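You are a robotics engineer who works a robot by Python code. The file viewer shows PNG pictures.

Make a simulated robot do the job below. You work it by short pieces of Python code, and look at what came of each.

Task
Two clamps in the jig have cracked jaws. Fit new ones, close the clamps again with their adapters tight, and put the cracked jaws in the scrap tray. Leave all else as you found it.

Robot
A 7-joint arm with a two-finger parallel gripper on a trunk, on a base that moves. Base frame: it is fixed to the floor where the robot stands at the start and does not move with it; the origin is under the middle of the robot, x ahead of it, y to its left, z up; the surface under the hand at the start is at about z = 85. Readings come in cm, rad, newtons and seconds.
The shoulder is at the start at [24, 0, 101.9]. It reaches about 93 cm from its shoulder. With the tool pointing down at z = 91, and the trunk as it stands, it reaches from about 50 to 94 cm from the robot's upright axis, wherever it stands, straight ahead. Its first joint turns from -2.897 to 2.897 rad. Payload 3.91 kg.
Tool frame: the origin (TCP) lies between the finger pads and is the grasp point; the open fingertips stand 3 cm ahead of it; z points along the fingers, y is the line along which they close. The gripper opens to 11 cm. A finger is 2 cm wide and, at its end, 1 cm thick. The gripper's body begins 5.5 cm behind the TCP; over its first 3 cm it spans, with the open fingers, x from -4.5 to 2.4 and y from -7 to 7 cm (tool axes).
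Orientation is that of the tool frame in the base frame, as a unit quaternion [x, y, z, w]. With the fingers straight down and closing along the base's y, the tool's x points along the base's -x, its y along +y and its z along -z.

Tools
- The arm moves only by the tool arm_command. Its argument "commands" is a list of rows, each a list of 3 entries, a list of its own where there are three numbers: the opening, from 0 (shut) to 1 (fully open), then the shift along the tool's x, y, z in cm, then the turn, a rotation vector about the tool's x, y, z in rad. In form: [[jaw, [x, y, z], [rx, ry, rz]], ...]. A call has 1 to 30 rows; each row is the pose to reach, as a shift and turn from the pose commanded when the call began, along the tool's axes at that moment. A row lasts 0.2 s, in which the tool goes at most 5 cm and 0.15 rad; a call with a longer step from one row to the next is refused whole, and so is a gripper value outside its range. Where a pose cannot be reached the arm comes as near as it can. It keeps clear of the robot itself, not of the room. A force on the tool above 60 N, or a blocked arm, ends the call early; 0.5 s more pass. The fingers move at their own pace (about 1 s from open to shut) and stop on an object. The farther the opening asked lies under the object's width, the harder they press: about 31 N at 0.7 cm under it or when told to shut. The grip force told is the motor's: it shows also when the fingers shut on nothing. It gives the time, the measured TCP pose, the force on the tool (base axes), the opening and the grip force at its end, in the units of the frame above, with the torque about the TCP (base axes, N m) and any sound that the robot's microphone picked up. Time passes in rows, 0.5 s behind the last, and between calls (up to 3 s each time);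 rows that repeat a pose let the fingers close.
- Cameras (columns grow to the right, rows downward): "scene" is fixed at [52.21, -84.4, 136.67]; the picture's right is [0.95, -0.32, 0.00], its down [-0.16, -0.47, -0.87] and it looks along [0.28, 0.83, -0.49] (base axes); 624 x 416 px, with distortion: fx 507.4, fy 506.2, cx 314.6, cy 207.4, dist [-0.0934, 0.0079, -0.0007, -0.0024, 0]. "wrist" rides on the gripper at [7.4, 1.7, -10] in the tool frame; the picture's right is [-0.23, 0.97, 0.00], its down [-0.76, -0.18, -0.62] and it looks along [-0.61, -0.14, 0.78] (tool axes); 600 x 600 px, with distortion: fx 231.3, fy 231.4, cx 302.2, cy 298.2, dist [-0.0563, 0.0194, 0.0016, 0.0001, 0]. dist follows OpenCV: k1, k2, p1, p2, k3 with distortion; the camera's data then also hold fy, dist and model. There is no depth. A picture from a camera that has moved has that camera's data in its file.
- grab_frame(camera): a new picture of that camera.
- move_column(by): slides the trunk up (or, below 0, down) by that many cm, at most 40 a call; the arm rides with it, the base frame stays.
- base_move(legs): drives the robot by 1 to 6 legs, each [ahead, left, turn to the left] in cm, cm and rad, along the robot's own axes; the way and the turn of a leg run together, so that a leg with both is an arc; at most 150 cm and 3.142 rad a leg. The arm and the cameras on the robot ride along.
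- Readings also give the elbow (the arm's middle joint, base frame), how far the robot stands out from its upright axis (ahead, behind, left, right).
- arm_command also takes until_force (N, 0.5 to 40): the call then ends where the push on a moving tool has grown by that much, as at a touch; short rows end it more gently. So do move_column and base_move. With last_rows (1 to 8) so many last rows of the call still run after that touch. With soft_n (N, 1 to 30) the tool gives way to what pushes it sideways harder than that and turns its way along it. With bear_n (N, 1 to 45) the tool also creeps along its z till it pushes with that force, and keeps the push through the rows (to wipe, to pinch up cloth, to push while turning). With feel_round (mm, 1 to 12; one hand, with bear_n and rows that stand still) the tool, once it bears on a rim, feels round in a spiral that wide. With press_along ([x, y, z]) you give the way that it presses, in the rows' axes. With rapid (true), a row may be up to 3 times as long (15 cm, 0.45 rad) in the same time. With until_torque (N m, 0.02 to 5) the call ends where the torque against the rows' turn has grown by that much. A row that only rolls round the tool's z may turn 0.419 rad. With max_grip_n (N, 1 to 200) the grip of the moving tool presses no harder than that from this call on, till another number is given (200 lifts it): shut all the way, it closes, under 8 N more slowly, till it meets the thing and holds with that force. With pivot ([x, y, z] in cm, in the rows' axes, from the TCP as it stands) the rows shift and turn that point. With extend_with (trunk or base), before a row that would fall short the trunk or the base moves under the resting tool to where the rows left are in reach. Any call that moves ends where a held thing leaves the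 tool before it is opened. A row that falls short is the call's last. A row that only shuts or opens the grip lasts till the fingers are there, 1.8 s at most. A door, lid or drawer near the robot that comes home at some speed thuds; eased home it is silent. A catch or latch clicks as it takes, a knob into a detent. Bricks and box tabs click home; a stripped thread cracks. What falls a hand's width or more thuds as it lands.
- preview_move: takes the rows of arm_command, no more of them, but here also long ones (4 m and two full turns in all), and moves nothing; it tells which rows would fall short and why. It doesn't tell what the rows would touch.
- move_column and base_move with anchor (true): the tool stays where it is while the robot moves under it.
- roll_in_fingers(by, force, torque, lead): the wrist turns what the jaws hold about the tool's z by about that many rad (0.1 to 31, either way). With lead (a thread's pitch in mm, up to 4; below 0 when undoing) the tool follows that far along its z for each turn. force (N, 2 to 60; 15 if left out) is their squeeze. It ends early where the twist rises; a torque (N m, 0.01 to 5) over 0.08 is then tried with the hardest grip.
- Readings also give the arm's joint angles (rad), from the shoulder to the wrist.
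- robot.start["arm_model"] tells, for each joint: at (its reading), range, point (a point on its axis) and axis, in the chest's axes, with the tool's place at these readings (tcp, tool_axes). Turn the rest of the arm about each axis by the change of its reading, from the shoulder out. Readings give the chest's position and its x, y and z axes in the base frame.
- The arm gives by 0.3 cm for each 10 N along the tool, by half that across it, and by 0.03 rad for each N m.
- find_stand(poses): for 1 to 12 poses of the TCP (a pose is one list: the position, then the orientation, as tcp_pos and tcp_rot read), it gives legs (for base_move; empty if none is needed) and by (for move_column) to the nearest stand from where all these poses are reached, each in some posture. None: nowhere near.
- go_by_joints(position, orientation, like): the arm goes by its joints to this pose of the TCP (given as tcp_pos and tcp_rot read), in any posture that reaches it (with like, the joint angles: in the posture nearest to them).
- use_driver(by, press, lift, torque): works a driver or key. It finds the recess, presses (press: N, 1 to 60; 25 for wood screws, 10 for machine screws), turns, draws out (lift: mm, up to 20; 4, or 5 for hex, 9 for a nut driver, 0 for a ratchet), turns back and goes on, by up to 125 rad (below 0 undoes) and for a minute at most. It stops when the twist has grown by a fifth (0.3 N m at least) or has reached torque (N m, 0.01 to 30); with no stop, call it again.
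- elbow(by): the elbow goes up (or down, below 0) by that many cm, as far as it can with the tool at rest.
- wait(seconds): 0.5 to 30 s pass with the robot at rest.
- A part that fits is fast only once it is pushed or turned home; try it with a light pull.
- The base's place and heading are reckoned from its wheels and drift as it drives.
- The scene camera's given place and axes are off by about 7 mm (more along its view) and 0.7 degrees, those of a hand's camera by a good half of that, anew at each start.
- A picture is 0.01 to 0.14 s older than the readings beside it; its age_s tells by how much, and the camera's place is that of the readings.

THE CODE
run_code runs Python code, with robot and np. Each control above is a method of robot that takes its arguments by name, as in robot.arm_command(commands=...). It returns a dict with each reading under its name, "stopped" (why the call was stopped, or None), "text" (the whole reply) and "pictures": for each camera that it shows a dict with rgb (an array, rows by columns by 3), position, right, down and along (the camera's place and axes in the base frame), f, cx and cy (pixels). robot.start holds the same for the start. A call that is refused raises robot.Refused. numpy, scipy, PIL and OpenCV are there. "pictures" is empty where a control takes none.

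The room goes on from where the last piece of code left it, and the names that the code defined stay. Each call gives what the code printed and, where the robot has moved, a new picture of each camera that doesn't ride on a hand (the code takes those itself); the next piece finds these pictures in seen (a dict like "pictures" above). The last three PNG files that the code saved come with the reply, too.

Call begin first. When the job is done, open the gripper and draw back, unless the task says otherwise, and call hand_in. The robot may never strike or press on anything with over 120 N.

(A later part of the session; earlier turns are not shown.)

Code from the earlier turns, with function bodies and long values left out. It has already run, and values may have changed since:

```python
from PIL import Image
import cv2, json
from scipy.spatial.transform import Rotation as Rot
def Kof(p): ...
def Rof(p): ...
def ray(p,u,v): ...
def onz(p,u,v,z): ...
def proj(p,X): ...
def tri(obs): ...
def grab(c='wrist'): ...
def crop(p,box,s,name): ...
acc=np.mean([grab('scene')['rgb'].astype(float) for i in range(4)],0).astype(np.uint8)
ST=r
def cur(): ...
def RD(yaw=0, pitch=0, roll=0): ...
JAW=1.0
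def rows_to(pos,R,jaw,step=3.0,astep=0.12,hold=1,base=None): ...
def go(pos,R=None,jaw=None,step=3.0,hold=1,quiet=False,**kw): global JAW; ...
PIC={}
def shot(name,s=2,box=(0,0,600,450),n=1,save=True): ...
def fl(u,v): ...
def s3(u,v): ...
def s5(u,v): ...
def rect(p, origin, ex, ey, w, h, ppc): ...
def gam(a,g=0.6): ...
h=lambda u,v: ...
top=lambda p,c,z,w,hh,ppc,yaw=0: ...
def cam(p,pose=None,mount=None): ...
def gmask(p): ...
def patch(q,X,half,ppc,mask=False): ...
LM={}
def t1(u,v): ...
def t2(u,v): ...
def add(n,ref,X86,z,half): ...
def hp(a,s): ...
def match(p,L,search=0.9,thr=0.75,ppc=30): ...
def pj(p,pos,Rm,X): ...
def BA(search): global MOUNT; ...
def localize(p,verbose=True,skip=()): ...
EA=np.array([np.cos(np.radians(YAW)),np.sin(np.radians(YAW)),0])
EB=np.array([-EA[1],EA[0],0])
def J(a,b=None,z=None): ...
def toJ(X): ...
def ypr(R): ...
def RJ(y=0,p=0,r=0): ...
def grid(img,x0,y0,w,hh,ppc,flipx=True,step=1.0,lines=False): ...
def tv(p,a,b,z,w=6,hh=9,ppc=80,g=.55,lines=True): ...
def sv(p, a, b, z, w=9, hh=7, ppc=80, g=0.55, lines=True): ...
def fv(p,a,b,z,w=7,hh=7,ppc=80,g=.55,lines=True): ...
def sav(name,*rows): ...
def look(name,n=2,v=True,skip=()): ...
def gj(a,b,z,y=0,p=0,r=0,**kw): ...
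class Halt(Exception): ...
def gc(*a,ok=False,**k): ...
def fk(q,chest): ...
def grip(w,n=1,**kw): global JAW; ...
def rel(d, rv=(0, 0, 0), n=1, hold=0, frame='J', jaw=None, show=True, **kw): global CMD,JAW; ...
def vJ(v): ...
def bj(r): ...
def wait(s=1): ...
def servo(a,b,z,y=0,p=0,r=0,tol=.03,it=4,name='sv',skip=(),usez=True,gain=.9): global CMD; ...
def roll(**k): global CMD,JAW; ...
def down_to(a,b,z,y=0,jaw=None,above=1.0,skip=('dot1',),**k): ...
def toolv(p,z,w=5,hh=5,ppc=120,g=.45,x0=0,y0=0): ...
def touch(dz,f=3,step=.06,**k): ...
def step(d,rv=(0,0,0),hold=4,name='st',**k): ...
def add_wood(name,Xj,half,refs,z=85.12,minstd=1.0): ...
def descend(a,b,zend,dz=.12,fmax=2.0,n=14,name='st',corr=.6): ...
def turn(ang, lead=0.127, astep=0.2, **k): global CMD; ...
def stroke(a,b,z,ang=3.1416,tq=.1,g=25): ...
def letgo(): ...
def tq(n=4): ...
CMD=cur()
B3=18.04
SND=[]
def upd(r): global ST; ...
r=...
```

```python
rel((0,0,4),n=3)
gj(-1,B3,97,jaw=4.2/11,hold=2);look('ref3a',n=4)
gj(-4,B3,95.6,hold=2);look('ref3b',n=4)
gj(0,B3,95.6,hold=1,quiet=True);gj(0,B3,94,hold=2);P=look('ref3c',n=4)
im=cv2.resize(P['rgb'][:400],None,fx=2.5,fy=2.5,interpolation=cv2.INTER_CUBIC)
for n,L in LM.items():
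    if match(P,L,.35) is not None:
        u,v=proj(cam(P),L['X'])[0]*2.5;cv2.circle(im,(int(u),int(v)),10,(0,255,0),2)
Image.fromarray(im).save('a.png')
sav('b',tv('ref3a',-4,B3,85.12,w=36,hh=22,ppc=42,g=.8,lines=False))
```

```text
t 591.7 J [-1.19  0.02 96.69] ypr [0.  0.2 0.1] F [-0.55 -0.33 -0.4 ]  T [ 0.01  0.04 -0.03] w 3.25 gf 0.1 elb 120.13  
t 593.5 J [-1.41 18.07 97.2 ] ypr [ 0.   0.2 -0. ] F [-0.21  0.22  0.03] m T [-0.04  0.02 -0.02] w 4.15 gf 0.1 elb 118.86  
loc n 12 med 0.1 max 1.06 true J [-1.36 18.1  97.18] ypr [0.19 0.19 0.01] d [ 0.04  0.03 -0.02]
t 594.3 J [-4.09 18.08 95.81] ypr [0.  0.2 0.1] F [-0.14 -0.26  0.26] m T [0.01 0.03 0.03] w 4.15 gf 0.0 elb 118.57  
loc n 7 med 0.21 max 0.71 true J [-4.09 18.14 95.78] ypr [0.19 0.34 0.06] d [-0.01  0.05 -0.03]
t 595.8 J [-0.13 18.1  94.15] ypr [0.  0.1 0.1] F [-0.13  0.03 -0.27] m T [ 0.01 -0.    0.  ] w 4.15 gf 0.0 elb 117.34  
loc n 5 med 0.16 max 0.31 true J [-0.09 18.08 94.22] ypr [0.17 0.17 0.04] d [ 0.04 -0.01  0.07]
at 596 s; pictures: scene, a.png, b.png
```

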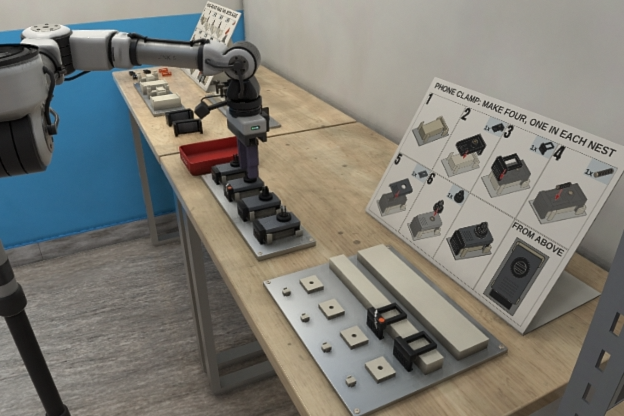

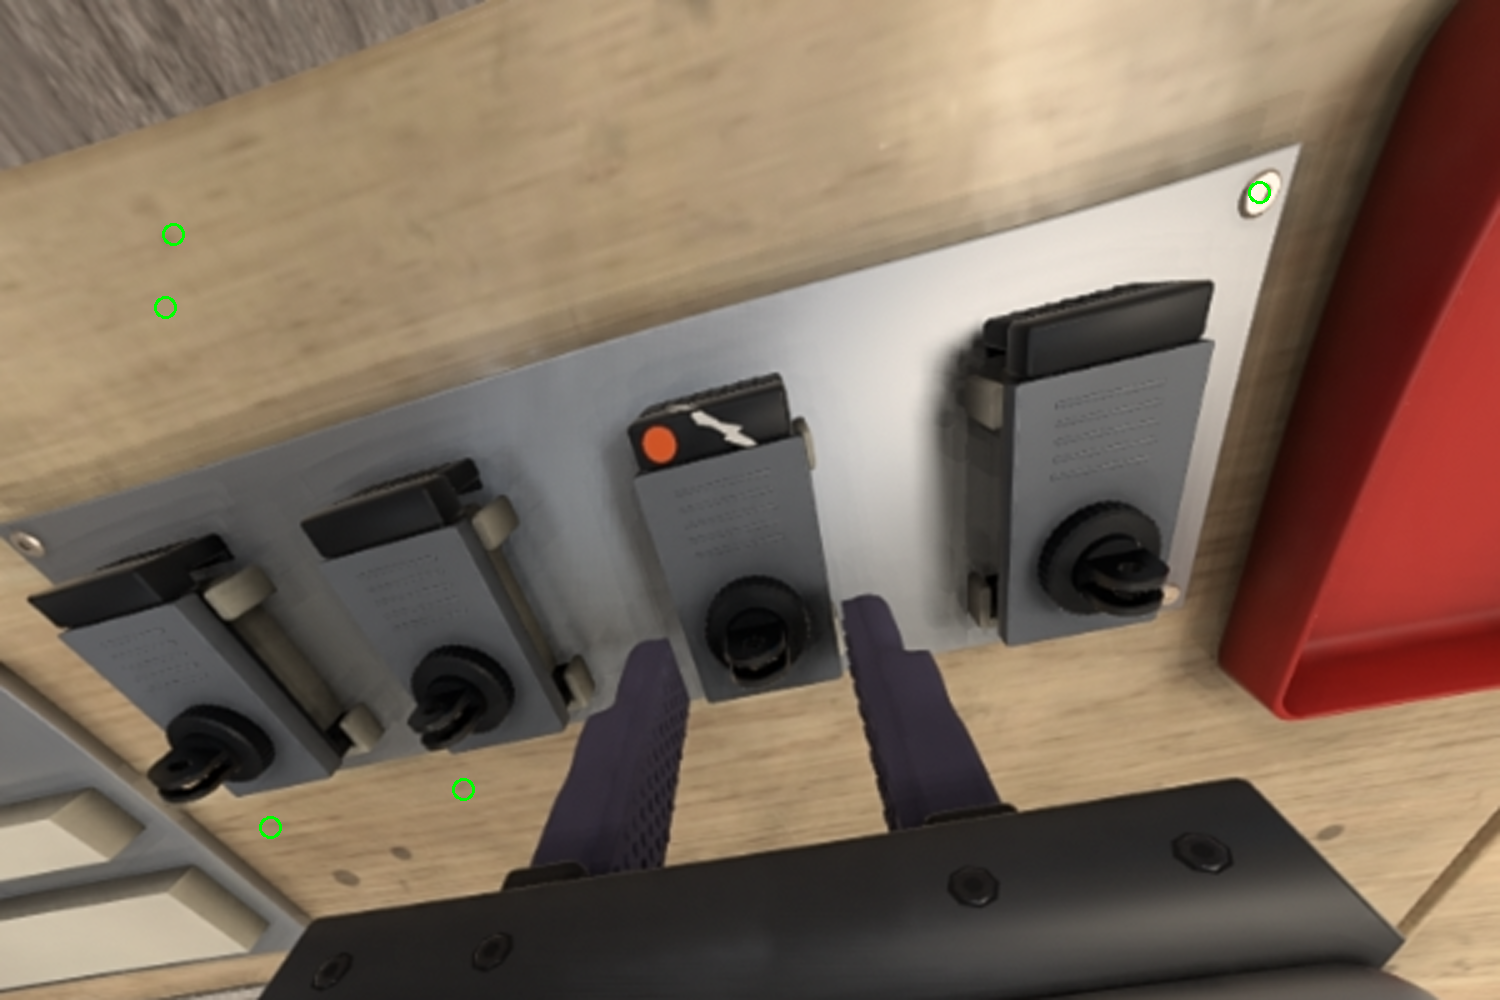

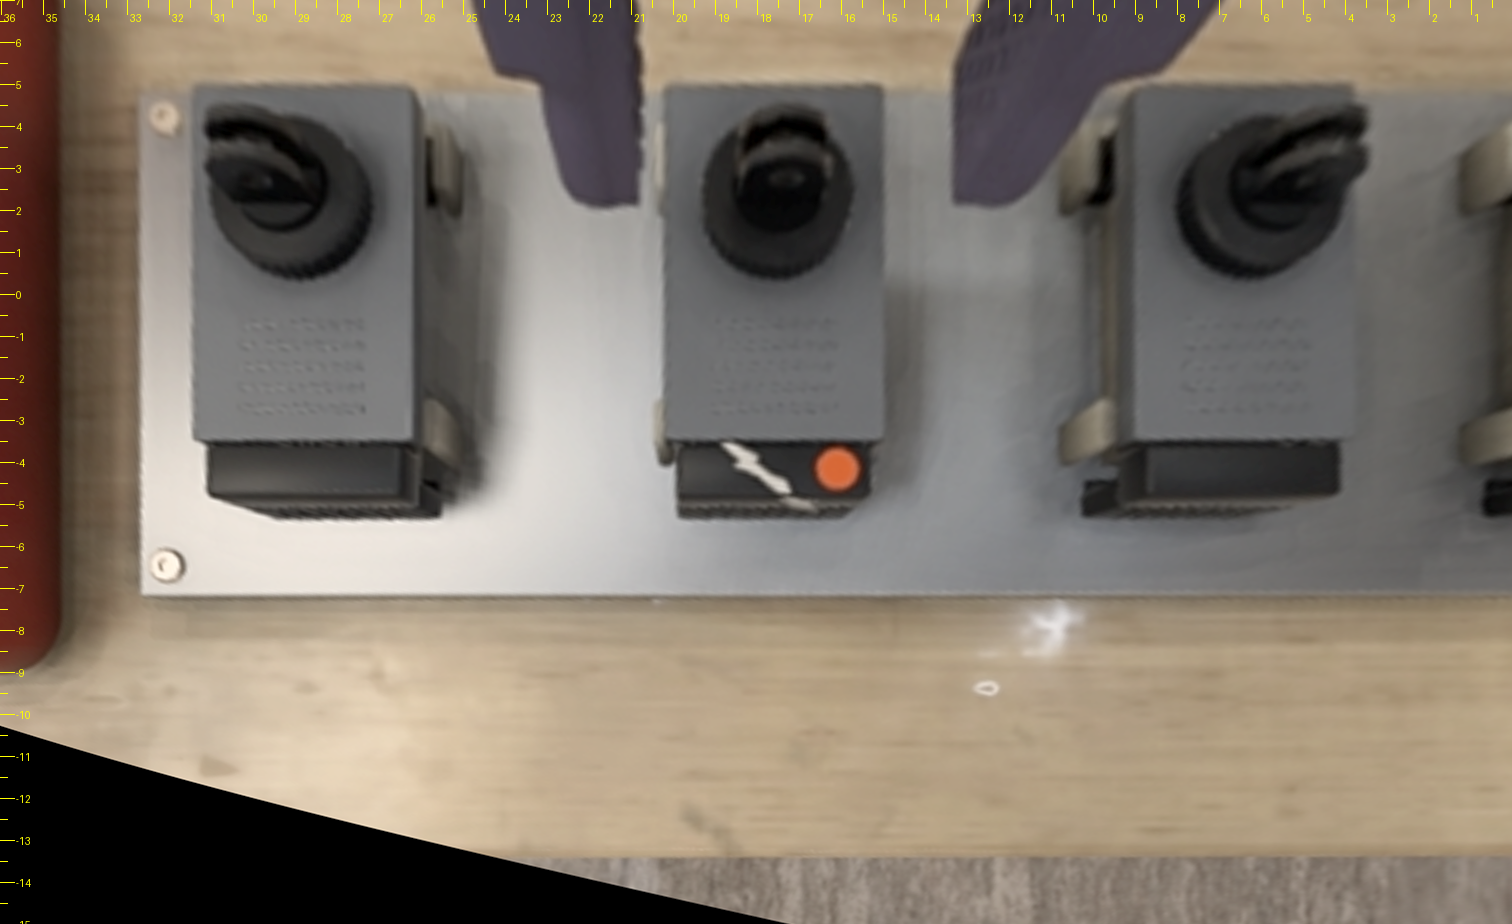

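```python
def addL(n,ref,a,b,z,half):
    X=J(a,b,z);LM[n]=dict(X=X,ref=ref,half=half,uv=tuple(proj(cam(PIC[ref]),X)[0]))
localize(PIC['ref3a'])
for i,(a,b,z,hf) in enumerate([(-10.8,16.8,85.12,1.1),(-12,19.3,85.12,.8),(-10.8,14.3,85.12,1.0),(-10.2,20.5,85.12,1.1),(-11,9,85.12,1.2),(-5,7.1,89.45,.7),(-5,29.0,89.45,.7),(2.33,6.9,89.45,.5),(2.33,29.2,89.45,.5),(-6.59,31.39,86.36,.55),(2.33,24.96,89.45,.45),(2.33,11.13,89.45,.45)]):
    addL('n%d'%i,'ref3a',a,b,z,hf)
for v in ('ref3b','ref3c','k3b','k3'): localize(PIC[v])
rel((0,0,-1.0),hold=1)
servo(0,B3-.05,92.47,it=4)
grip(0,2,max_grip_n=200);print('rest',tq(3))
look('g31',n=3)
for i in range(3):
    r=turn(.03,astep=.03)
rel((0,0,0),hold=2);grip(4,1);wait(2)
```

```text
loc n 12 med 0.1 max 1.06 true J [-1.36 18.1  97.18] ypr [0.19 0.19 0.01] d [ 0.04  0.03 -0.02]
loc n 14 med 0.15 max 0.91 true J [-4.08 18.13 95.77] ypr [0.2  0.31 0.08] d [-0.01  0.05 -0.04]
loc n 13 med 0.2 max 1.04 true J [-0.1  18.06 94.23] ypr [0.18 0.21 0.06] d [ 0.03 -0.03  0.08]
loc n 9 med 0.08 max 0.98 true J [ 5.07 16.46 97.16] ypr [ 0.09 -0.08 -0.09] d [ 0.07 -0.04  0.05]
loc n 10 med 0.15 max 0.88 true J [ 5.13 16.93 97.23] ypr [-0.27 -0.08  0.05] d [ 0.04 -0.05 -0.08]
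t 596.4 J [-0.27 18.22 93.2 ] ypr [0.1 0.2 0.1] F [ 0.01  0.1  -0.6 ]  T [0.02 0.07 0.01] w 4.15 gf 0.0 elb 116.96  
loc n 12 med 0.29 max 1.19 true J [-0.28 18.05 93.3 ] ypr [0.16 0.22 0.04] d [ 0.02 -0.17  0.1 ]
Traceback (most recent call last):
  File "code60", line 9, in <module>
    servo(0,B3-.05,92.47,it=4)
    ~~~~~^^^^^^^^^^^^^^^^^^^^^
  File "code20", line 11, in servo
    assert np.abs(e).max()<.8
           ^^^^^^^^^^^^^^^^^^
AssertionError
at 596 s; pictures: scene
```

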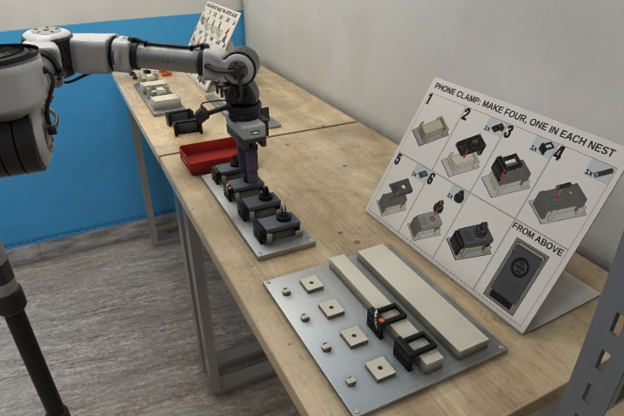

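```python
rel((0.2,0,-.5),hold=1)
servo(0,B3-.05,92.47,it=4)
grip(0,2,max_grip_n=200);print('rest',tq(3))
look('g31',n=3)
for i in range(4):
    r=turn(.025,astep=.03)
grip(4,1);wait(2)
```

```text
t 597.0 J [-0.02 18.16 92.78] ypr [0.1 0.2 0.1] F [-0.09  0.11  0.1 ]  T [ 0.02  0.03 -0.01] w 4.15 gf 0.1 elb 116.65  
loc n 9 med 0.18 max 0.93 true J [ 0.02 18.08 92.75] ypr [0.2  0.3  0.08] d [ 0.05 -0.08 -0.03]
loc n 9 med 0.16 max 0.72 true J [-0.09 17.94 92.42] ypr [0.15 0.25 0.08] d [ 0.01  0.07 -0.03]
loc n 8 med 0.14 max 0.79 true J [ 0.01 17.9  92.43] ypr [0.15 0.27 0.11] d [0.03 0.06 0.03]
loc n 8 med 0.15 max 0.84 true J [ 0.   17.9  92.43] ypr [0.15 0.26 0.1 ] d [0.04 0.06 0.03]
  tip err [-0.02  0.09  0.04]
t 600.1 J [-0.02 17.93 92.52] ypr [0.1 0.2 0.1] F [-0.01 -0.06  0.22] m T [-0.    0.04  0.01] w 2.68 gf 31.0 elb 116.65  
rest -0.016666666666666666
loc n 8 med 0.22 max 0.52 true J [ 0.   17.91 92.51] ypr [0.17 0.28 0.07] d [ 0.02 -0.01 -0.01]
t 602.5 J [-0.06 17.94 92.53] ypr [-1.1  0.4  0.1] F [ 1.92 -0.81  1.05] m T [-0.06 -0.08  0.08] w 2.68 gf 30.8 elb 116.67  
   q7 -0.496
t 603.4 J [-0.07 17.9  92.71] ypr [-2.5  0.5 -0. ] F [ 3.31 -1.31  0.95] m T [-0.06 -0.1   0.14] w 2.68 gf 30.9 elb 116.69  
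   q7 -0.473
t 604.3 J [-0.05 17.87 92.71] ypr [-3.9  0.1  0.1] F [ 0.52 -0.92  0.36] m T [-0.01 -0.01  0.17] w 2.68 gf 31.1 elb 116.83  
   q7 -0.449
t 605.2 J [-0.05 17.87 92.71] ypr [-5.3  0.2  0.3] F [ 0.36 -0.05  0.46] m T [-0.01 -0.01  0.1 ] w 2.68 gf 31.3 elb 116.83  
   q7 -0.426
t 606.0 J [-0.05 17.87 92.71] ypr [-5.8  0.1  0.2] F [ 0.01 -0.13  0.07] m T [-0.02  0.02 -0.02] w 4.05 gf 0.0 elb 116.5  
t 608.0 J [-0.05 17.87 92.71] ypr [-5.8  0.1  0.1] F [-0.07  0.14  0.  ] m T [-0.02 -0.03  0.01] w 4.05 gf 0.0 elb 116.5
at 608 s; pictures: scene
```

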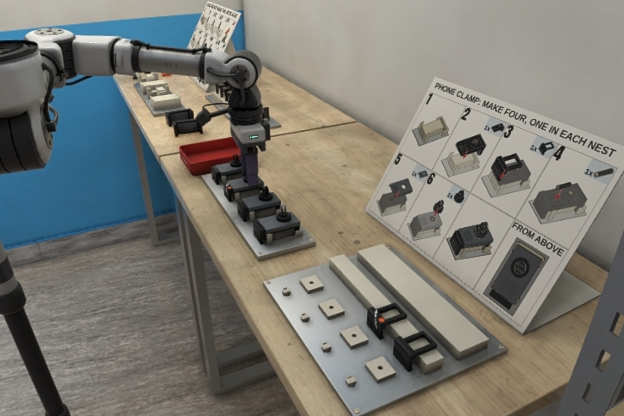

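```python
def nudge(deg,n):
    global CMD
    T=[]
    for i in range(n):
        a=np.radians(deg)/n
        r=upd(robot.arm_command(commands=[[JAW,[0,0,a/6.283*.127],[0,0,a]]]));CMD=(CMD[0]+CMD[1].apply([0,0,a/6.283*.127]),CMD[1]*Rot.from_rotvec([0,0,a]));T.append(r['torque'][2])
        if r['stopped']: raise Halt(r['text'])
    print('yaw',ypr(cur()[1])[0].round(1),'torques',T,'mean',np.mean(T).round(3),'F',vJ(r['contact_force']));return T
for d in (7,10):
    grip(0,2);nudge(d,5);grip(4,1);wait(2)
P=look('sv');sav('a',[toolv(n,2.9,ppc=110) for n in ('g31','sv')])
```

```text
t 609.0 J [-0.05 17.87 92.71] ypr [-5.8  0.1  0.1] F [-0.24 -0.03 -0.01] m T [-0.02  0.02 -0.03] w 2.64 gf 31.2 elb 116.5  
yaw -12.4 torques [0.18, 0.17, 0.2, 0.19, 0.18] mean 0.184 F [ 0.7  -4.44 -0.6 ]
   *** HEARD pop at 612.1
t 612.1 J [-0.11 18.21 92.67] ypr [-12.6   0.1   0.1] F [ 0.72 -1.68 -0.18] m T [0.02 0.03 0.  ] w 4.06 gf 0.1 elb 116.58  {'heard': 'pop'}
t 614.1 J [-0.08 18.17 92.66] ypr [-12.6  -0.    0. ] F [-0.09 -0.02 -0.15] m T [-0.02 -0.03 -0.01] w 4.06 gf 0.1 elb 116.58  
   *** HEARD snap at 615.3
t 615.3 J [-0.05 18.05 92.54] ypr [-12.6   0.1   0. ] F [-0.29 -0.58  0.64] m T [ 0.02 -0.   -0.01] w 2.69 gf 31.2 elb 116.58  {'heard': 'snap'}
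yaw -22.6 torques [0.2, 0.22, 0.19, 0.14, 0.17] mean 0.184 F [-0.77 -1.21  2.3 ]
   *** HEARD pop at 618.7
t 618.7 J [ 0.06 17.95 92.32] ypr [-22.6   0.1   0. ] F [-0.14  0.35  1.69] m T [-0.02 -0.02  0.01] w 4.03 gf 0.1 elb 116.32  {'heard': 'pop'}
t 620.7 J [ 0.06 17.95 92.34] ypr [-22.6   0.1   0. ] F [ 0.03 -0.01  0.05] m T [-0.04 -0.04 -0.02] w 4.03 gf 0.0 elb 116.32  
loc n 14 med 0.17 max 1.79 true J [-0.01 17.9  92.4 ] ypr [-22.55   0.1    0.07] d [-0.06 -0.06  0.06]
at 621 s; pictures: scene, a.png
```

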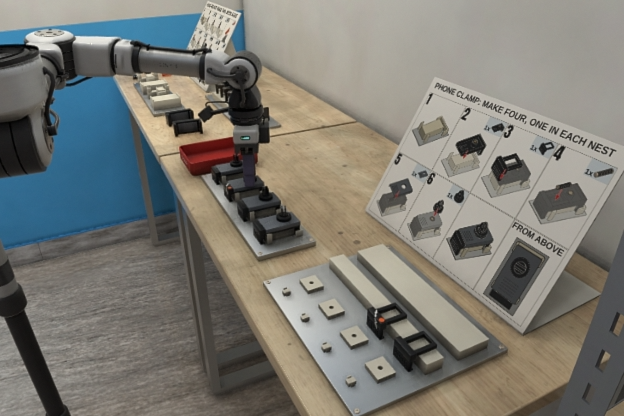

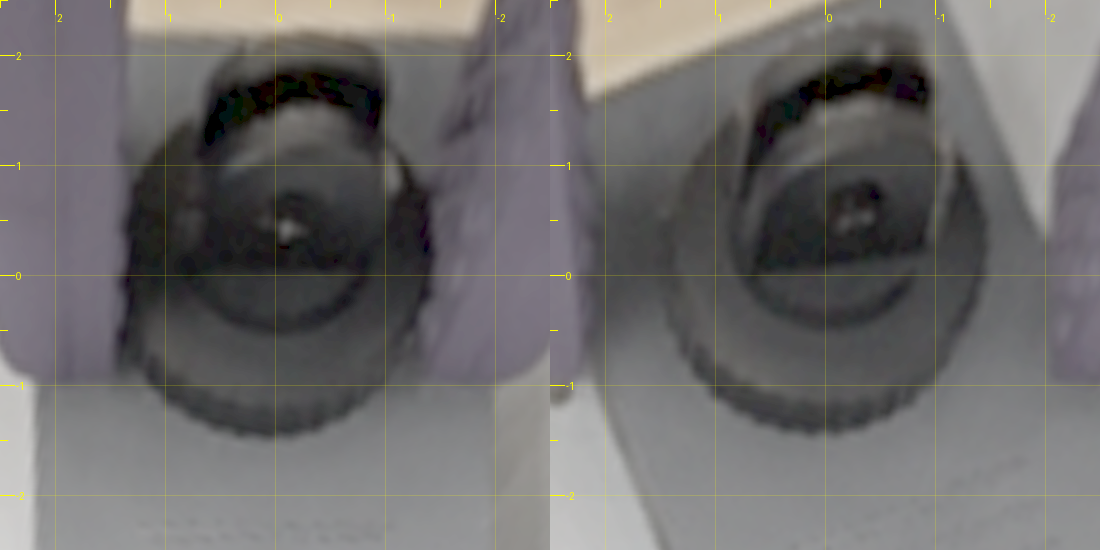

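```python
def adang(p,a,b):
    im=rect(cam(p),J(a,b,91.2),-EB,EA,3,3,100).astype(np.float32).mean(2);im=cv2.GaussianBlur(np.sqrt(im),(0,0),2)
    u,v=np.meshgrid(np.arange(300)-150,np.arange(300)-150);m=(u*u+v*v<62**2)
    best=[]
    for th in np.arange(-90,90,.25):
        t=np.radians(th);s=(-v*np.cos(t)-u*np.sin(t))[m];k=np.round(s/2).astype(int);k-=k.min()
        n=np.bincount(k);mu=np.bincount(k,im[m])/np.maximum(n,1);best.append((np.mean((im[m]-mu[k])**2),th))
    e=np.array(best);e[:,0]=cv2.GaussianBlur(e[:,0].reshape(-1,1),(1,0),0,sigmaY=5).ravel()
    return e[e[:,0].argmin(),1]
def above(b,name='ab'):
    z=toJ(CMD[0])[2]
    if z<96: rel((0,0,96.5-z),n=3,show=False)
    gj(7.2,b-1.6,96.3,hold=2,quiet=True);P=look(name,n=3,v=False);t=adang(P,0,b);print('adapter at b=%.0f angle (ccw +)'%b,t);return t
for b,n in ((B3,'ab3'),(9.02,'ab2'),(0,'ab1'),(27.05,'ab4')): above(b,n)
sav('a',[tv(n,0,b,91.2,w=3.5,hh=3.5,ppc=120,g=.45) for b,n in ((27.05,'ab4'),(B3,'ab3'),(9.02,'ab2'),(0,'ab1'))])
```

```text
adapter at b=18 angle (ccw +) -13.0
adapter at b=9 angle (ccw +) 0.0
adapter at b=0 angle (ccw +) -20.0
adapter at b=27 angle (ccw +) 0.0
at 628 s; pictures: scene, a.png
```

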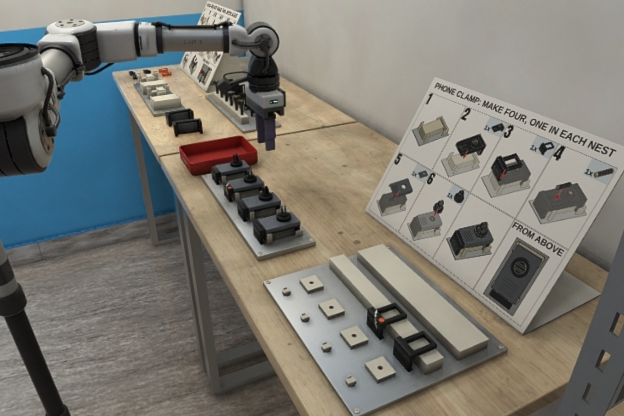

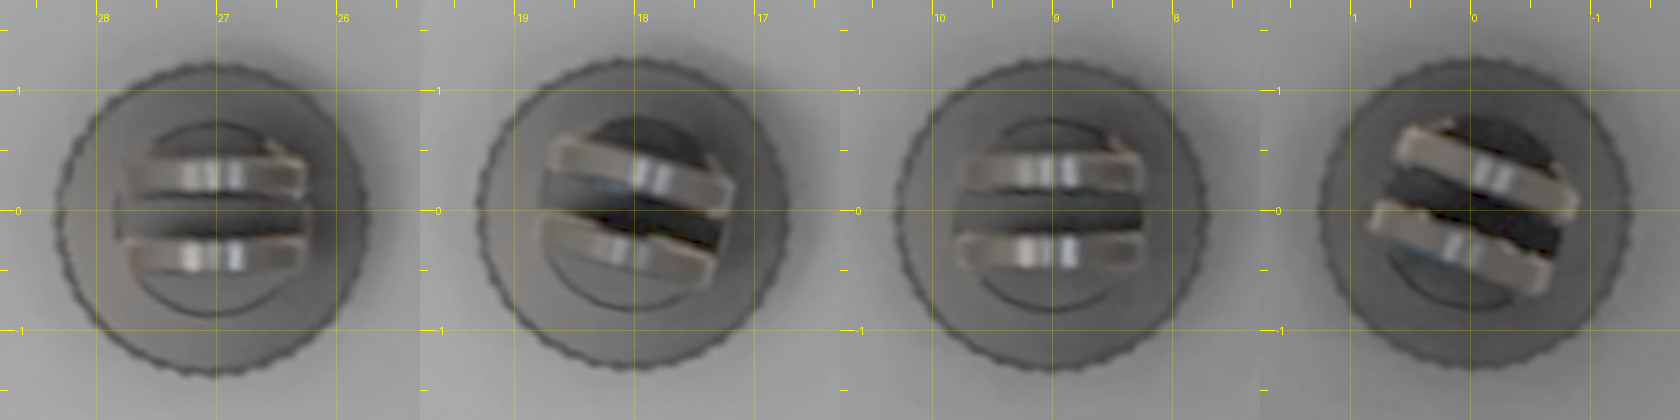

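```python
def at_adapter(b,z=92.42):
    gj(0,b,96.4,jaw=4.1/11,quiet=True);down_to(-.02,b-.05,z,skip=(),it=3)
def trial(deg,n=2):
    k=len(SND);r=upd(robot.arm_command(commands=[[0,[0,0,0],[0,0,0]]]*2,max_grip_n=200))
    global JAW;JAW=0.
    nudge(deg,n)
    JAW=4/11;upd(robot.arm_command(commands=[[JAW,[0,0,0],[0,0,0]]]));upd(robot.wait(seconds=1.5))
    return [s for _,s in SND[k:]]
at_adapter(B3)
for i in range(6):
    s=trial(-3);print(s)
    if not any('pop' in x for x in s): break
above(B3)
```

```text
loc n 13 med 0.27 max 1.43 true J [-0.36 17.89 93.45] ypr [-0.11 -0.03  0.09] d [-0.11  0.01 -0.05]
loc n 9 med 0.28 max 0.87 true J [ 0.14 17.95 92.75] ypr [-0.11 -0.17  0.03] d [-0.01 -0.04  0.02]
loc n 8 med 0.13 max 0.65 true J [ 0.06 17.99 92.51] ypr [-0.12 -0.03  0.07] d [ 0.02 -0.04  0.  ]
loc n 8 med 0.06 max 0.66 true J [ 0.07 18.02 92.49] ypr [-0.11 -0.04  0.01] d [ 0.01 -0.   -0.02]
  tip err [-0.08 -0.03 -0.07]
   *** HEARD snap at 633.6
yaw 2.8 torques [-0.19, -0.11] mean -0.15 F [-0.07 -0.5  -0.5 ]
   *** HEARD pop at 636.1
['snap', 'pop']
   *** HEARD snap at 638.8
yaw 5.8 torques [-0.17, -0.1] mean -0.135 F [ 2.18 -0.3   0.4 ]
   *** HEARD pop at 640.6
['snap', 'pop']
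   *** HEARD snap at 643.3
yaw 8.4 torques [-0.16, -0.19] mean -0.175 F [ 0.37 -0.96 -0.3 ]
   *** HEARD pop at 644.9
['snap', 'pop']
   *** HEARD snap at 647.4
yaw 11.4 torques [-0.16, -0.14] mean -0.15 F [0.87 1.19 0.7 ]
   *** HEARD pop at 649.0
['snap', 'pop']
   *** HEARD snap at 651.5
yaw 14.7 torques [-0.13, -0.15] mean -0.14 F [-2.62  0.77  2.5 ]
['snap']
adapter at b=18 angle (ccw +) -3.5
at 657 s; pictures: scene
```

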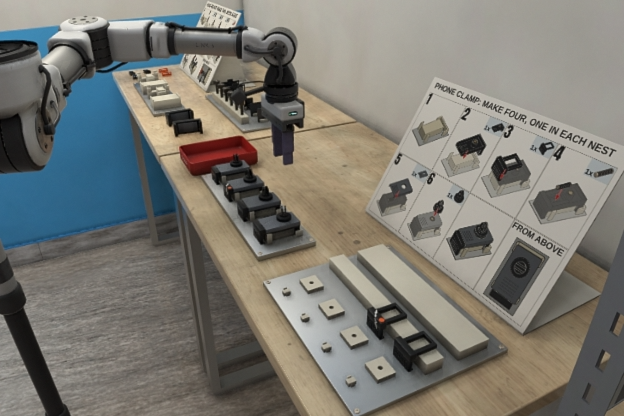

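```python
at_adapter(0)
for i in range(12):
    s=trial(-2.5);print(s)
    if not any('pop' in x for x in s): break
above(0,'ab1')
wait(5)
```

```text
loc n 12 med 0.11 max 1.72 true J [-0.19 -0.34 93.67] ypr [ 0.1  0.2 -0.1] d [ 0.04  0.01 -0.11]
loc n 13 med 0.18 max 1.49 true J [ 0.07  0.02 92.61] ypr [ 0.07  0.14 -0.12] d [0.14 0.01 0.01]
loc n 13 med 0.19 max 1.29 true J [-0.07 -0.04 92.41] ypr [ 0.08  0.16 -0.1 ] d [ 0.   -0.07 -0.05]
loc n 13 med 0.21 max 1.3 true J [-0.06 -0.03 92.41] ypr [ 0.07  0.13 -0.1 ] d [ 0.02 -0.07 -0.06]
  tip err [ 0.03 -0.02  0.01]
   *** HEARD snap at 662.7
yaw 2.1 torques [-0.11, -0.19] mean -0.15 F [ 2.53 -0.65 -0.5 ]
   *** HEARD pop at 664.3
['snap', 'pop']
   *** HEARD snap at 667.0
yaw 4.6 torques [-0.19, -0.21] mean -0.2 F [ 0.27 -0.24  0.4 ]
   *** HEARD pop at 668.7
['snap', 'pop']
   *** HEARD snap at 671.4
yaw 7.0 torques [-0.19, -0.21] mean -0.2 F [ 0.18 -0.13 -0.4 ]
   *** HEARD pop at 673.0
['snap', 'pop']
   *** HEARD snap at 675.7
yaw 9.6 torques [-0.18, -0.19] mean -0.185 F [ 0.01 -1.41 -0.1 ]
   *** HEARD pop at 677.4
['snap', 'pop']
   *** HEARD snap at 679.9
yaw 12.1 torques [-0.13, -0.11] mean -0.12 F [-0.95 -3.2  -0.8 ]
['snap']
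adapter at b=0 angle (ccw +) -14.5
t 690.4 J [ 7.07 -1.7  96.51] ypr [ 0.1 -0.  -0.1] F [-0.06  0.02 -0.02] m T [-0.02 -0.05 -0.03] w 4.06 gf 0.1 elb 119.2
at 690 s; pictures: scene
```

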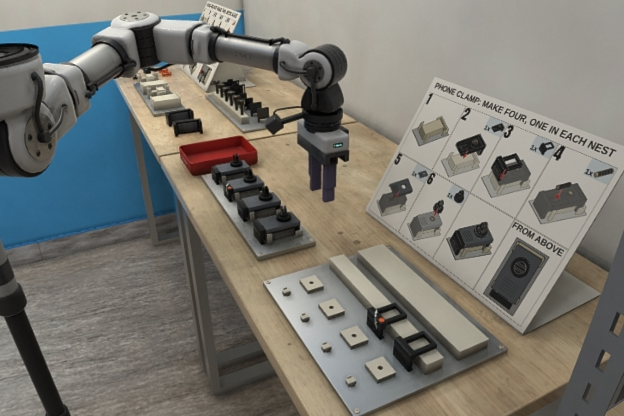

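```python
at_adapter(B3)
grip(0,2,max_grip_n=200)
turn(-.8,astep=.1)
r=roll(by=-11.77,force=15,lead=-1.27);print(r['elbow'])
P=look('sv');sav('a',[toolv(n,2.9,ppc=110) for n in ('g31','sv')])
```

```text
loc n 13 med 0.2 max 0.68 true J [-0.17 18.04 93.55] ypr [ 0.17 -0.05 -0.1 ] d [-0.    0.04  0.04]
loc n 10 med 0.26 max 0.68 true J [-0.02 17.98 92.63] ypr [ 0.14 -0.03 -0.12] d [-0.06  0.01 -0.02]
loc n 9 med 0.25 max 0.71 true J [-0.03 17.96 92.54] ypr [ 0.13  0.03 -0.06] d [0.07 0.09 0.1 ]
loc n 9 med 0.24 max 0.73 true J [-0.07 17.87 92.43] ypr [ 0.13  0.03 -0.08] d [ 0.06 -0.02 -0.1 ]
  tip err [ 0.05  0.12 -0.01]
t 696.1 J [-0.14 17.92 92.53] ypr [ 0.1 -0.  -0.1] F [0.19 0.3  0.21] m T [0.02 0.02 0.02] w 2.63 gf 31.4 elb 116.33  
t 698.4 J [-0.1  17.98 92.48] ypr [45.8  0.4  0.2] F [1.07 2.23 0.3 ] m T [ 0.11 -0.02 -0.08] w 2.64 gf 30.6 elb 117.43  
   q7 -1.326
t 714.8 J [ 0.01 18.03 92.97] ypr [115.6  -0.3   0.1] F [ 0.95 -1.14 -0.8 ]  T [ 0.02  0.05 -0.01] w 2.67 gf 13.8 elb 108.18 STOP it has come off its thread and is still held {'fingers rolled': -4.363, 'strokes': 2}
[35.07, 20.67, 108.18]
loc n 10 med 0.16 max 1.37 true J [-0.07 18.16 92.96] ypr [115.57  -0.35  -0.12] d [-0.09  0.12 -0.01]
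at 715 s; pictures: scene, a.png
```

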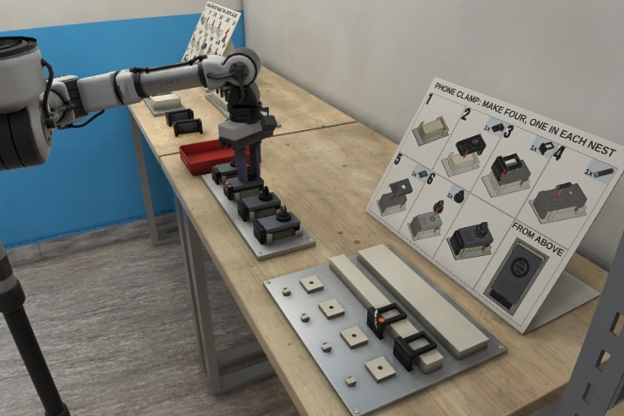

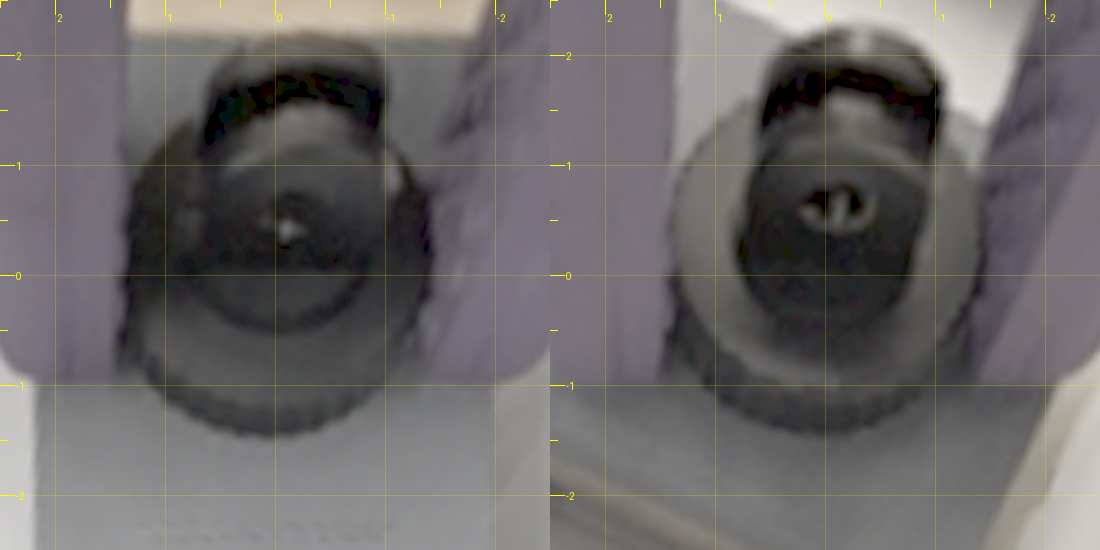

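```python
P=look('lift3',n=4)
sav('a',[tv('lift3',-1.5,B3,89.45,ppc=100,w=7),tv('lift3',-1.5,B3,89.85,ppc=100,w=7)])
sc=np.mean([grab('scene')['rgb'] for i in range(4)],0).astype(np.uint8)
sav('b',[gam(cv2.resize(s[160:215,210:280],None,fx=11,fy=11,interpolation=cv2.INTER_CUBIC)) for s in (acc,sc)])
```

```text
loc n 11 med 0.23 max 10.3 true J [-0.06 18.16 92.96] ypr [115.62  -0.38  -0.05] d [-0.08  0.12 -0.01]
at 715 s; pictures: a.png, b.png
```

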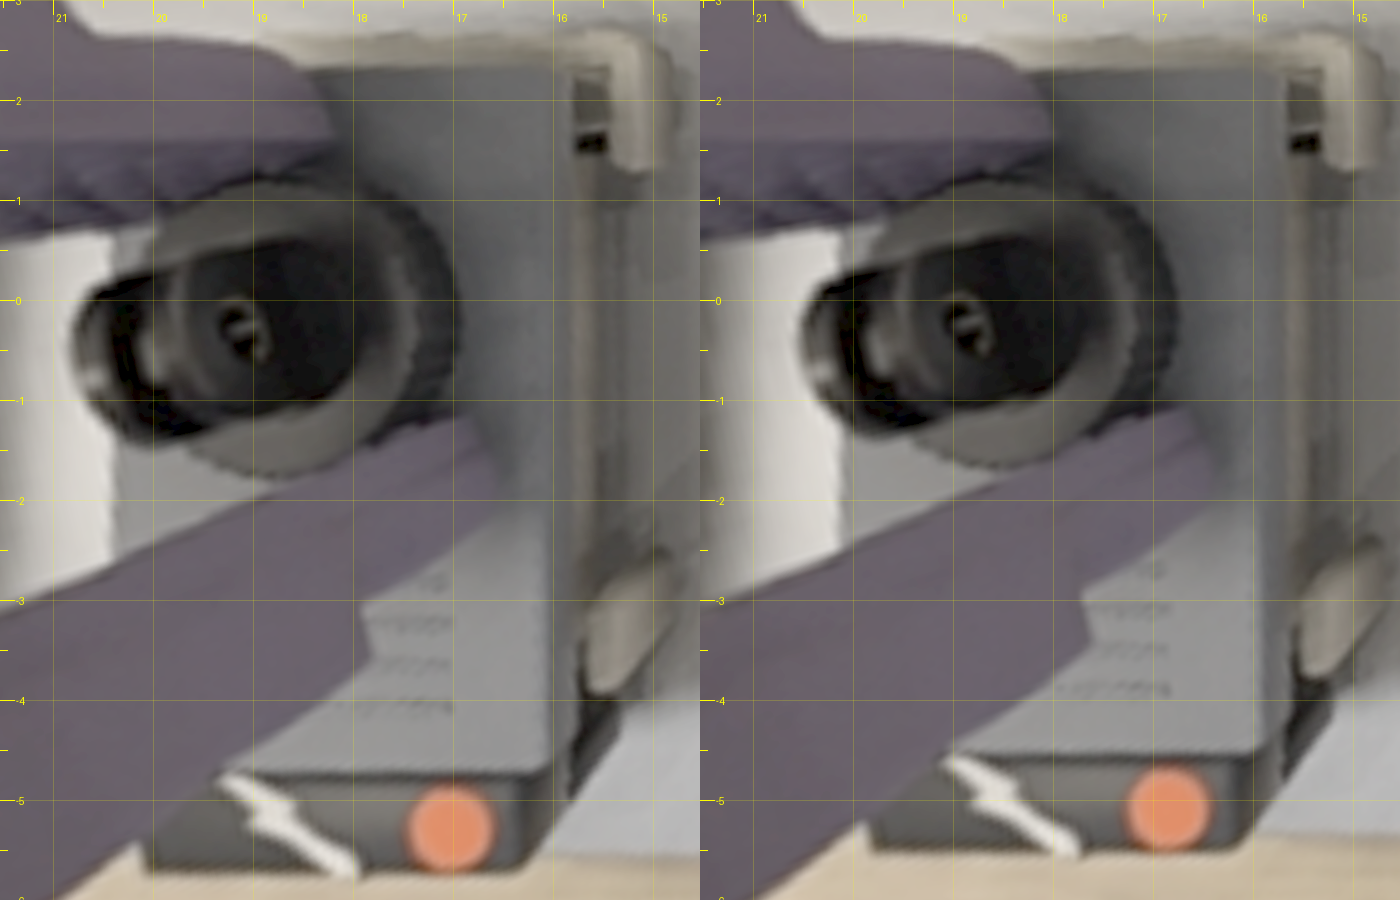

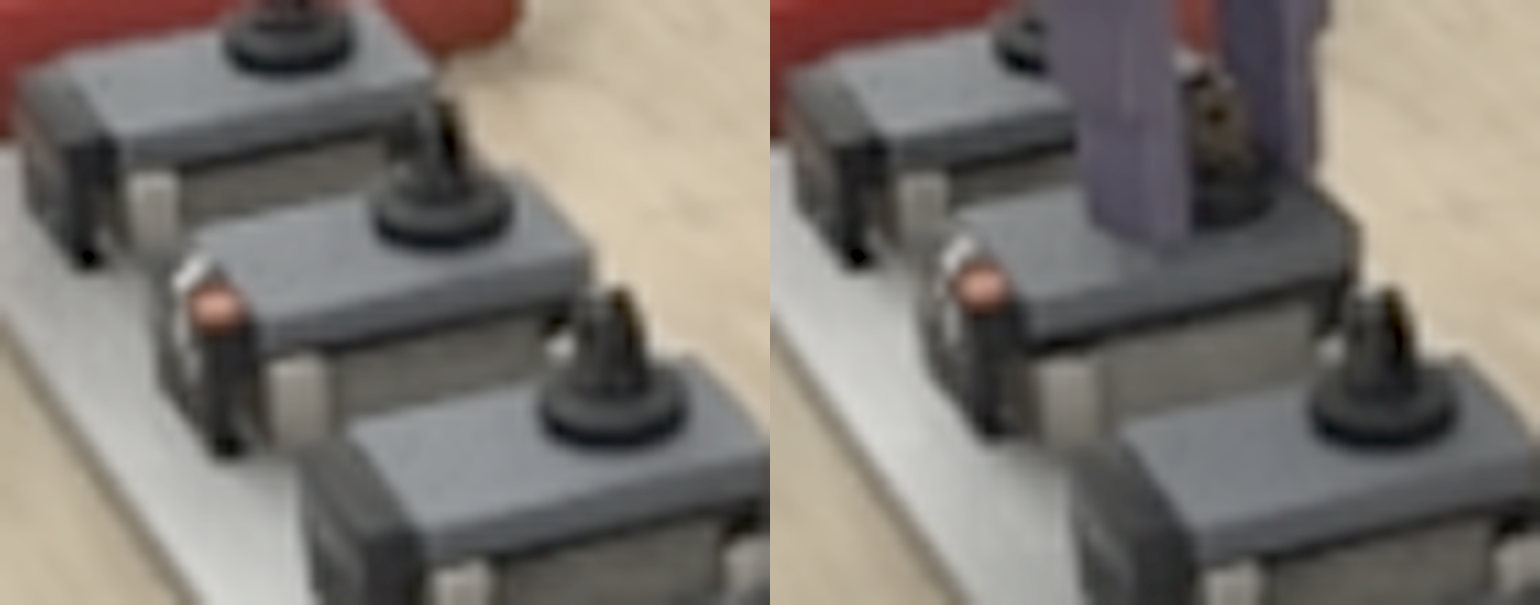

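```python
descend(-0.05,18.11,92.45,dz=.08,fmax=3,n=10)
P=look('lift3b',n=3)
sav('a',[tv('lift3b',-1.5,B3,89.45,ppc=100,w=7)])
```

```text
true [-0.05 18.16 92.95] [115.63  -0.38  -0.04] F [ 0.14  0.15 -0.45] T [-0.01 -0.04 -0.02] w 2.62  
true [-0.05 18.16 92.94] [115.62  -0.38  -0.03] F [ 0.27  0.12 -0.42] T [0.   0.   0.02] w 2.62  
true [-0.06 18.16 92.83] [115.62  -0.38  -0.08] F [-0.01 -0.19 -0.39] T [ 0.01  0.01 -0.01] w 2.62  
true [-0.07 18.09 92.72] [115.59  -0.43  -0.07] F [0.43 0.67 0.  ] T [ 0.06 -0.01 -0.01] w 2.62  
true [-0.11 18.13 92.62] [115.59  -0.6   -0.29] F [ 1.54 -0.33  0.61] T [-0.01 -0.13 -0.02] w 2.62  
true [-0.08 18.09 92.56] [115.61  -0.41  -0.13] F [1.55 1.15 0.85] T [ 0.01 -0.03  0.02] w 2.62  
true [-0.07 18.06 92.54] [115.62  -0.18  -0.2 ] F [-0.41  2.5   2.11] T [ 0.15  0.02 -0.06] w 2.62  
loc n 10 med 0.1 max 1.64 true J [-0.07 18.06 92.54] ypr [115.61  -0.16  -0.18] d [ 0.03  0.16 -0.05]
at 721 s; pictures: scene, a.png
```

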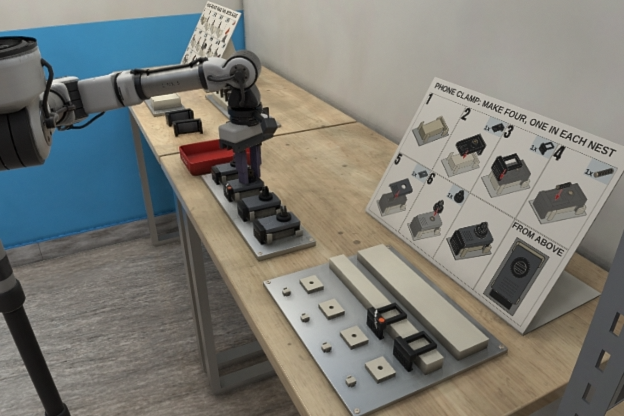

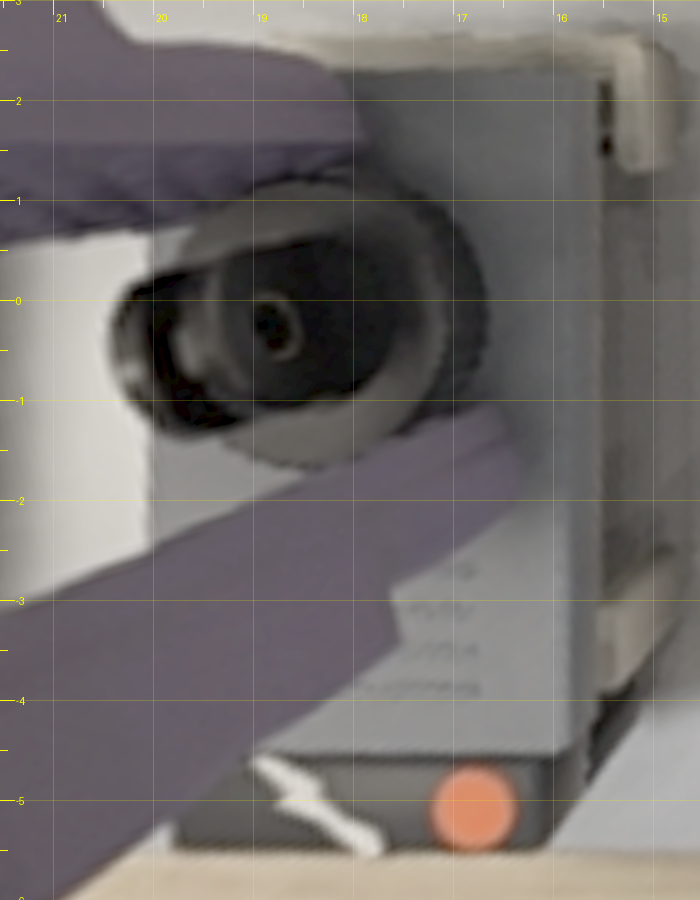

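```python
rel((0,.05,.04),hold=1,show=False)
def qgrip(w,**k):
    global JAW
    JAW=w/11;return upd(robot.arm_command(commands=[[JAW,[0,0,0],[0,0,0]]],**k))
for i in range(5):
    qgrip(3.8);turn(np.pi,lead=0,astep=.35);qgrip(0,max_grip_n=22)
    r=turn(-np.pi,astep=.2)
    if r['stopped']: raise Halt()
    P=look('un',v=False);print('   true',toJ(P['true'][0]).round(2))
look('un0',n=3)
step((0,0,.25),name='un1')
sav('a',[tv(n,-1.5,B3,89.45,ppc=100,w=7) for n in('un0','un1')])
```

```text
t 725.1 J [ 0.03 18.18 92.59] ypr [-64.4   0.4   0.1] F [0.09 0.37 0.06] m T [-0.04 -0.01 -0.01] w 3.84 gf 0.1 elb 111.58  
   q7 0.618
t 730.8 J [ 0.01 17.98 92.59] ypr [115.5  -0.3   0.1] F [-0.14  0.35  0.55] m T [ 0.05  0.01 -0.01] w 2.66 gf 16.6 elb 106.8  
   q7 -2.508
   true [ 0.02 18.05 92.63]
t 734.3 J [-0.01 18.03 92.58] ypr [-64.4   0.8   0. ] F [ 0.62 -0.04 -0.4 ] m T [ 0.03 -0.01  0.03] w 3.75 gf 0.0 elb 111.04  
   q7 0.621
t 739.8 J [ 0.02 18.1  92.67] ypr [116.   -0.4  -0.1] F [-0.12  0.18  2.63] m T [ 0.02  0.02 -0.03] w 2.65 gf 18.0 elb 106.91  
   q7 -2.515
   true [-0.01 18.12 92.67]
t 743.1 J [-0.07 17.91 92.72] ypr [-64.4   0.6  -0.1] F [-0.15  0.38 -0.19] m T [-0.   -0.01  0.  ] w 3.78 gf 0.1 elb 111.09  
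   q7 0.618
t 748.0 J [ 0.04 17.96 92.73] ypr [116.2  -0.3  -0. ] F [-1.73  1.9   1.97] m T [ 0.09  0.07 -0.02] w 2.68 gf 20.3 elb 107.08  
   q7 -2.519
   true [ 0.02 18.09 92.75]
t 751.5 J [-0.04 17.99 92.85] ypr [-64.1   0.5  -0.2] F [-0.27 -0.3  -0.13] m T [-0.   -0.01 -0.06] w 3.76 gf 0.0 elb 111.37  
   q7 0.613
t 756.8 J [ 0.01 17.96 92.83] ypr [115.8  -0.2  -0.1] F [-0.38 -0.21  2.16] m T [ 0.04  0.01 -0.01] w 2.67 gf 16.6 elb 107.34  
   q7 -2.517
   true [ 0.01 18.09 92.84]
t 760.1 J [ 0.05 17.91 92.83] ypr [-64.5   0.4  -0. ] F [-0.02 -0.12 -0.1 ] m T [-0.    0.04  0.  ] w 3.73 gf 0.1 elb 111.41  
   q7 0.613
t 765.4 J [ 0.04 18.02 92.75] ypr [115.9  -0.3  -0.2] F [-0.81  1.59  0.61] m T [0.06 0.03 0.02] w 2.68 gf 16.7 elb 108.16  
   q7 -2.524
   true [ 0.01 18.09 92.79]
loc n 11 med 0.12 max 10.61 true J [ 0.   18.08 92.79] ypr [115.94  -0.33  -0.26] d [-0.04  0.06  0.04]
true [ 0.04 18.05 93.14] [115.85  -0.36  -0.24] F [-0.22  0.1  -0.15] T [-0.01  0.01  0.02] w 2.68
at 767 s; pictures: scene, a.png
```

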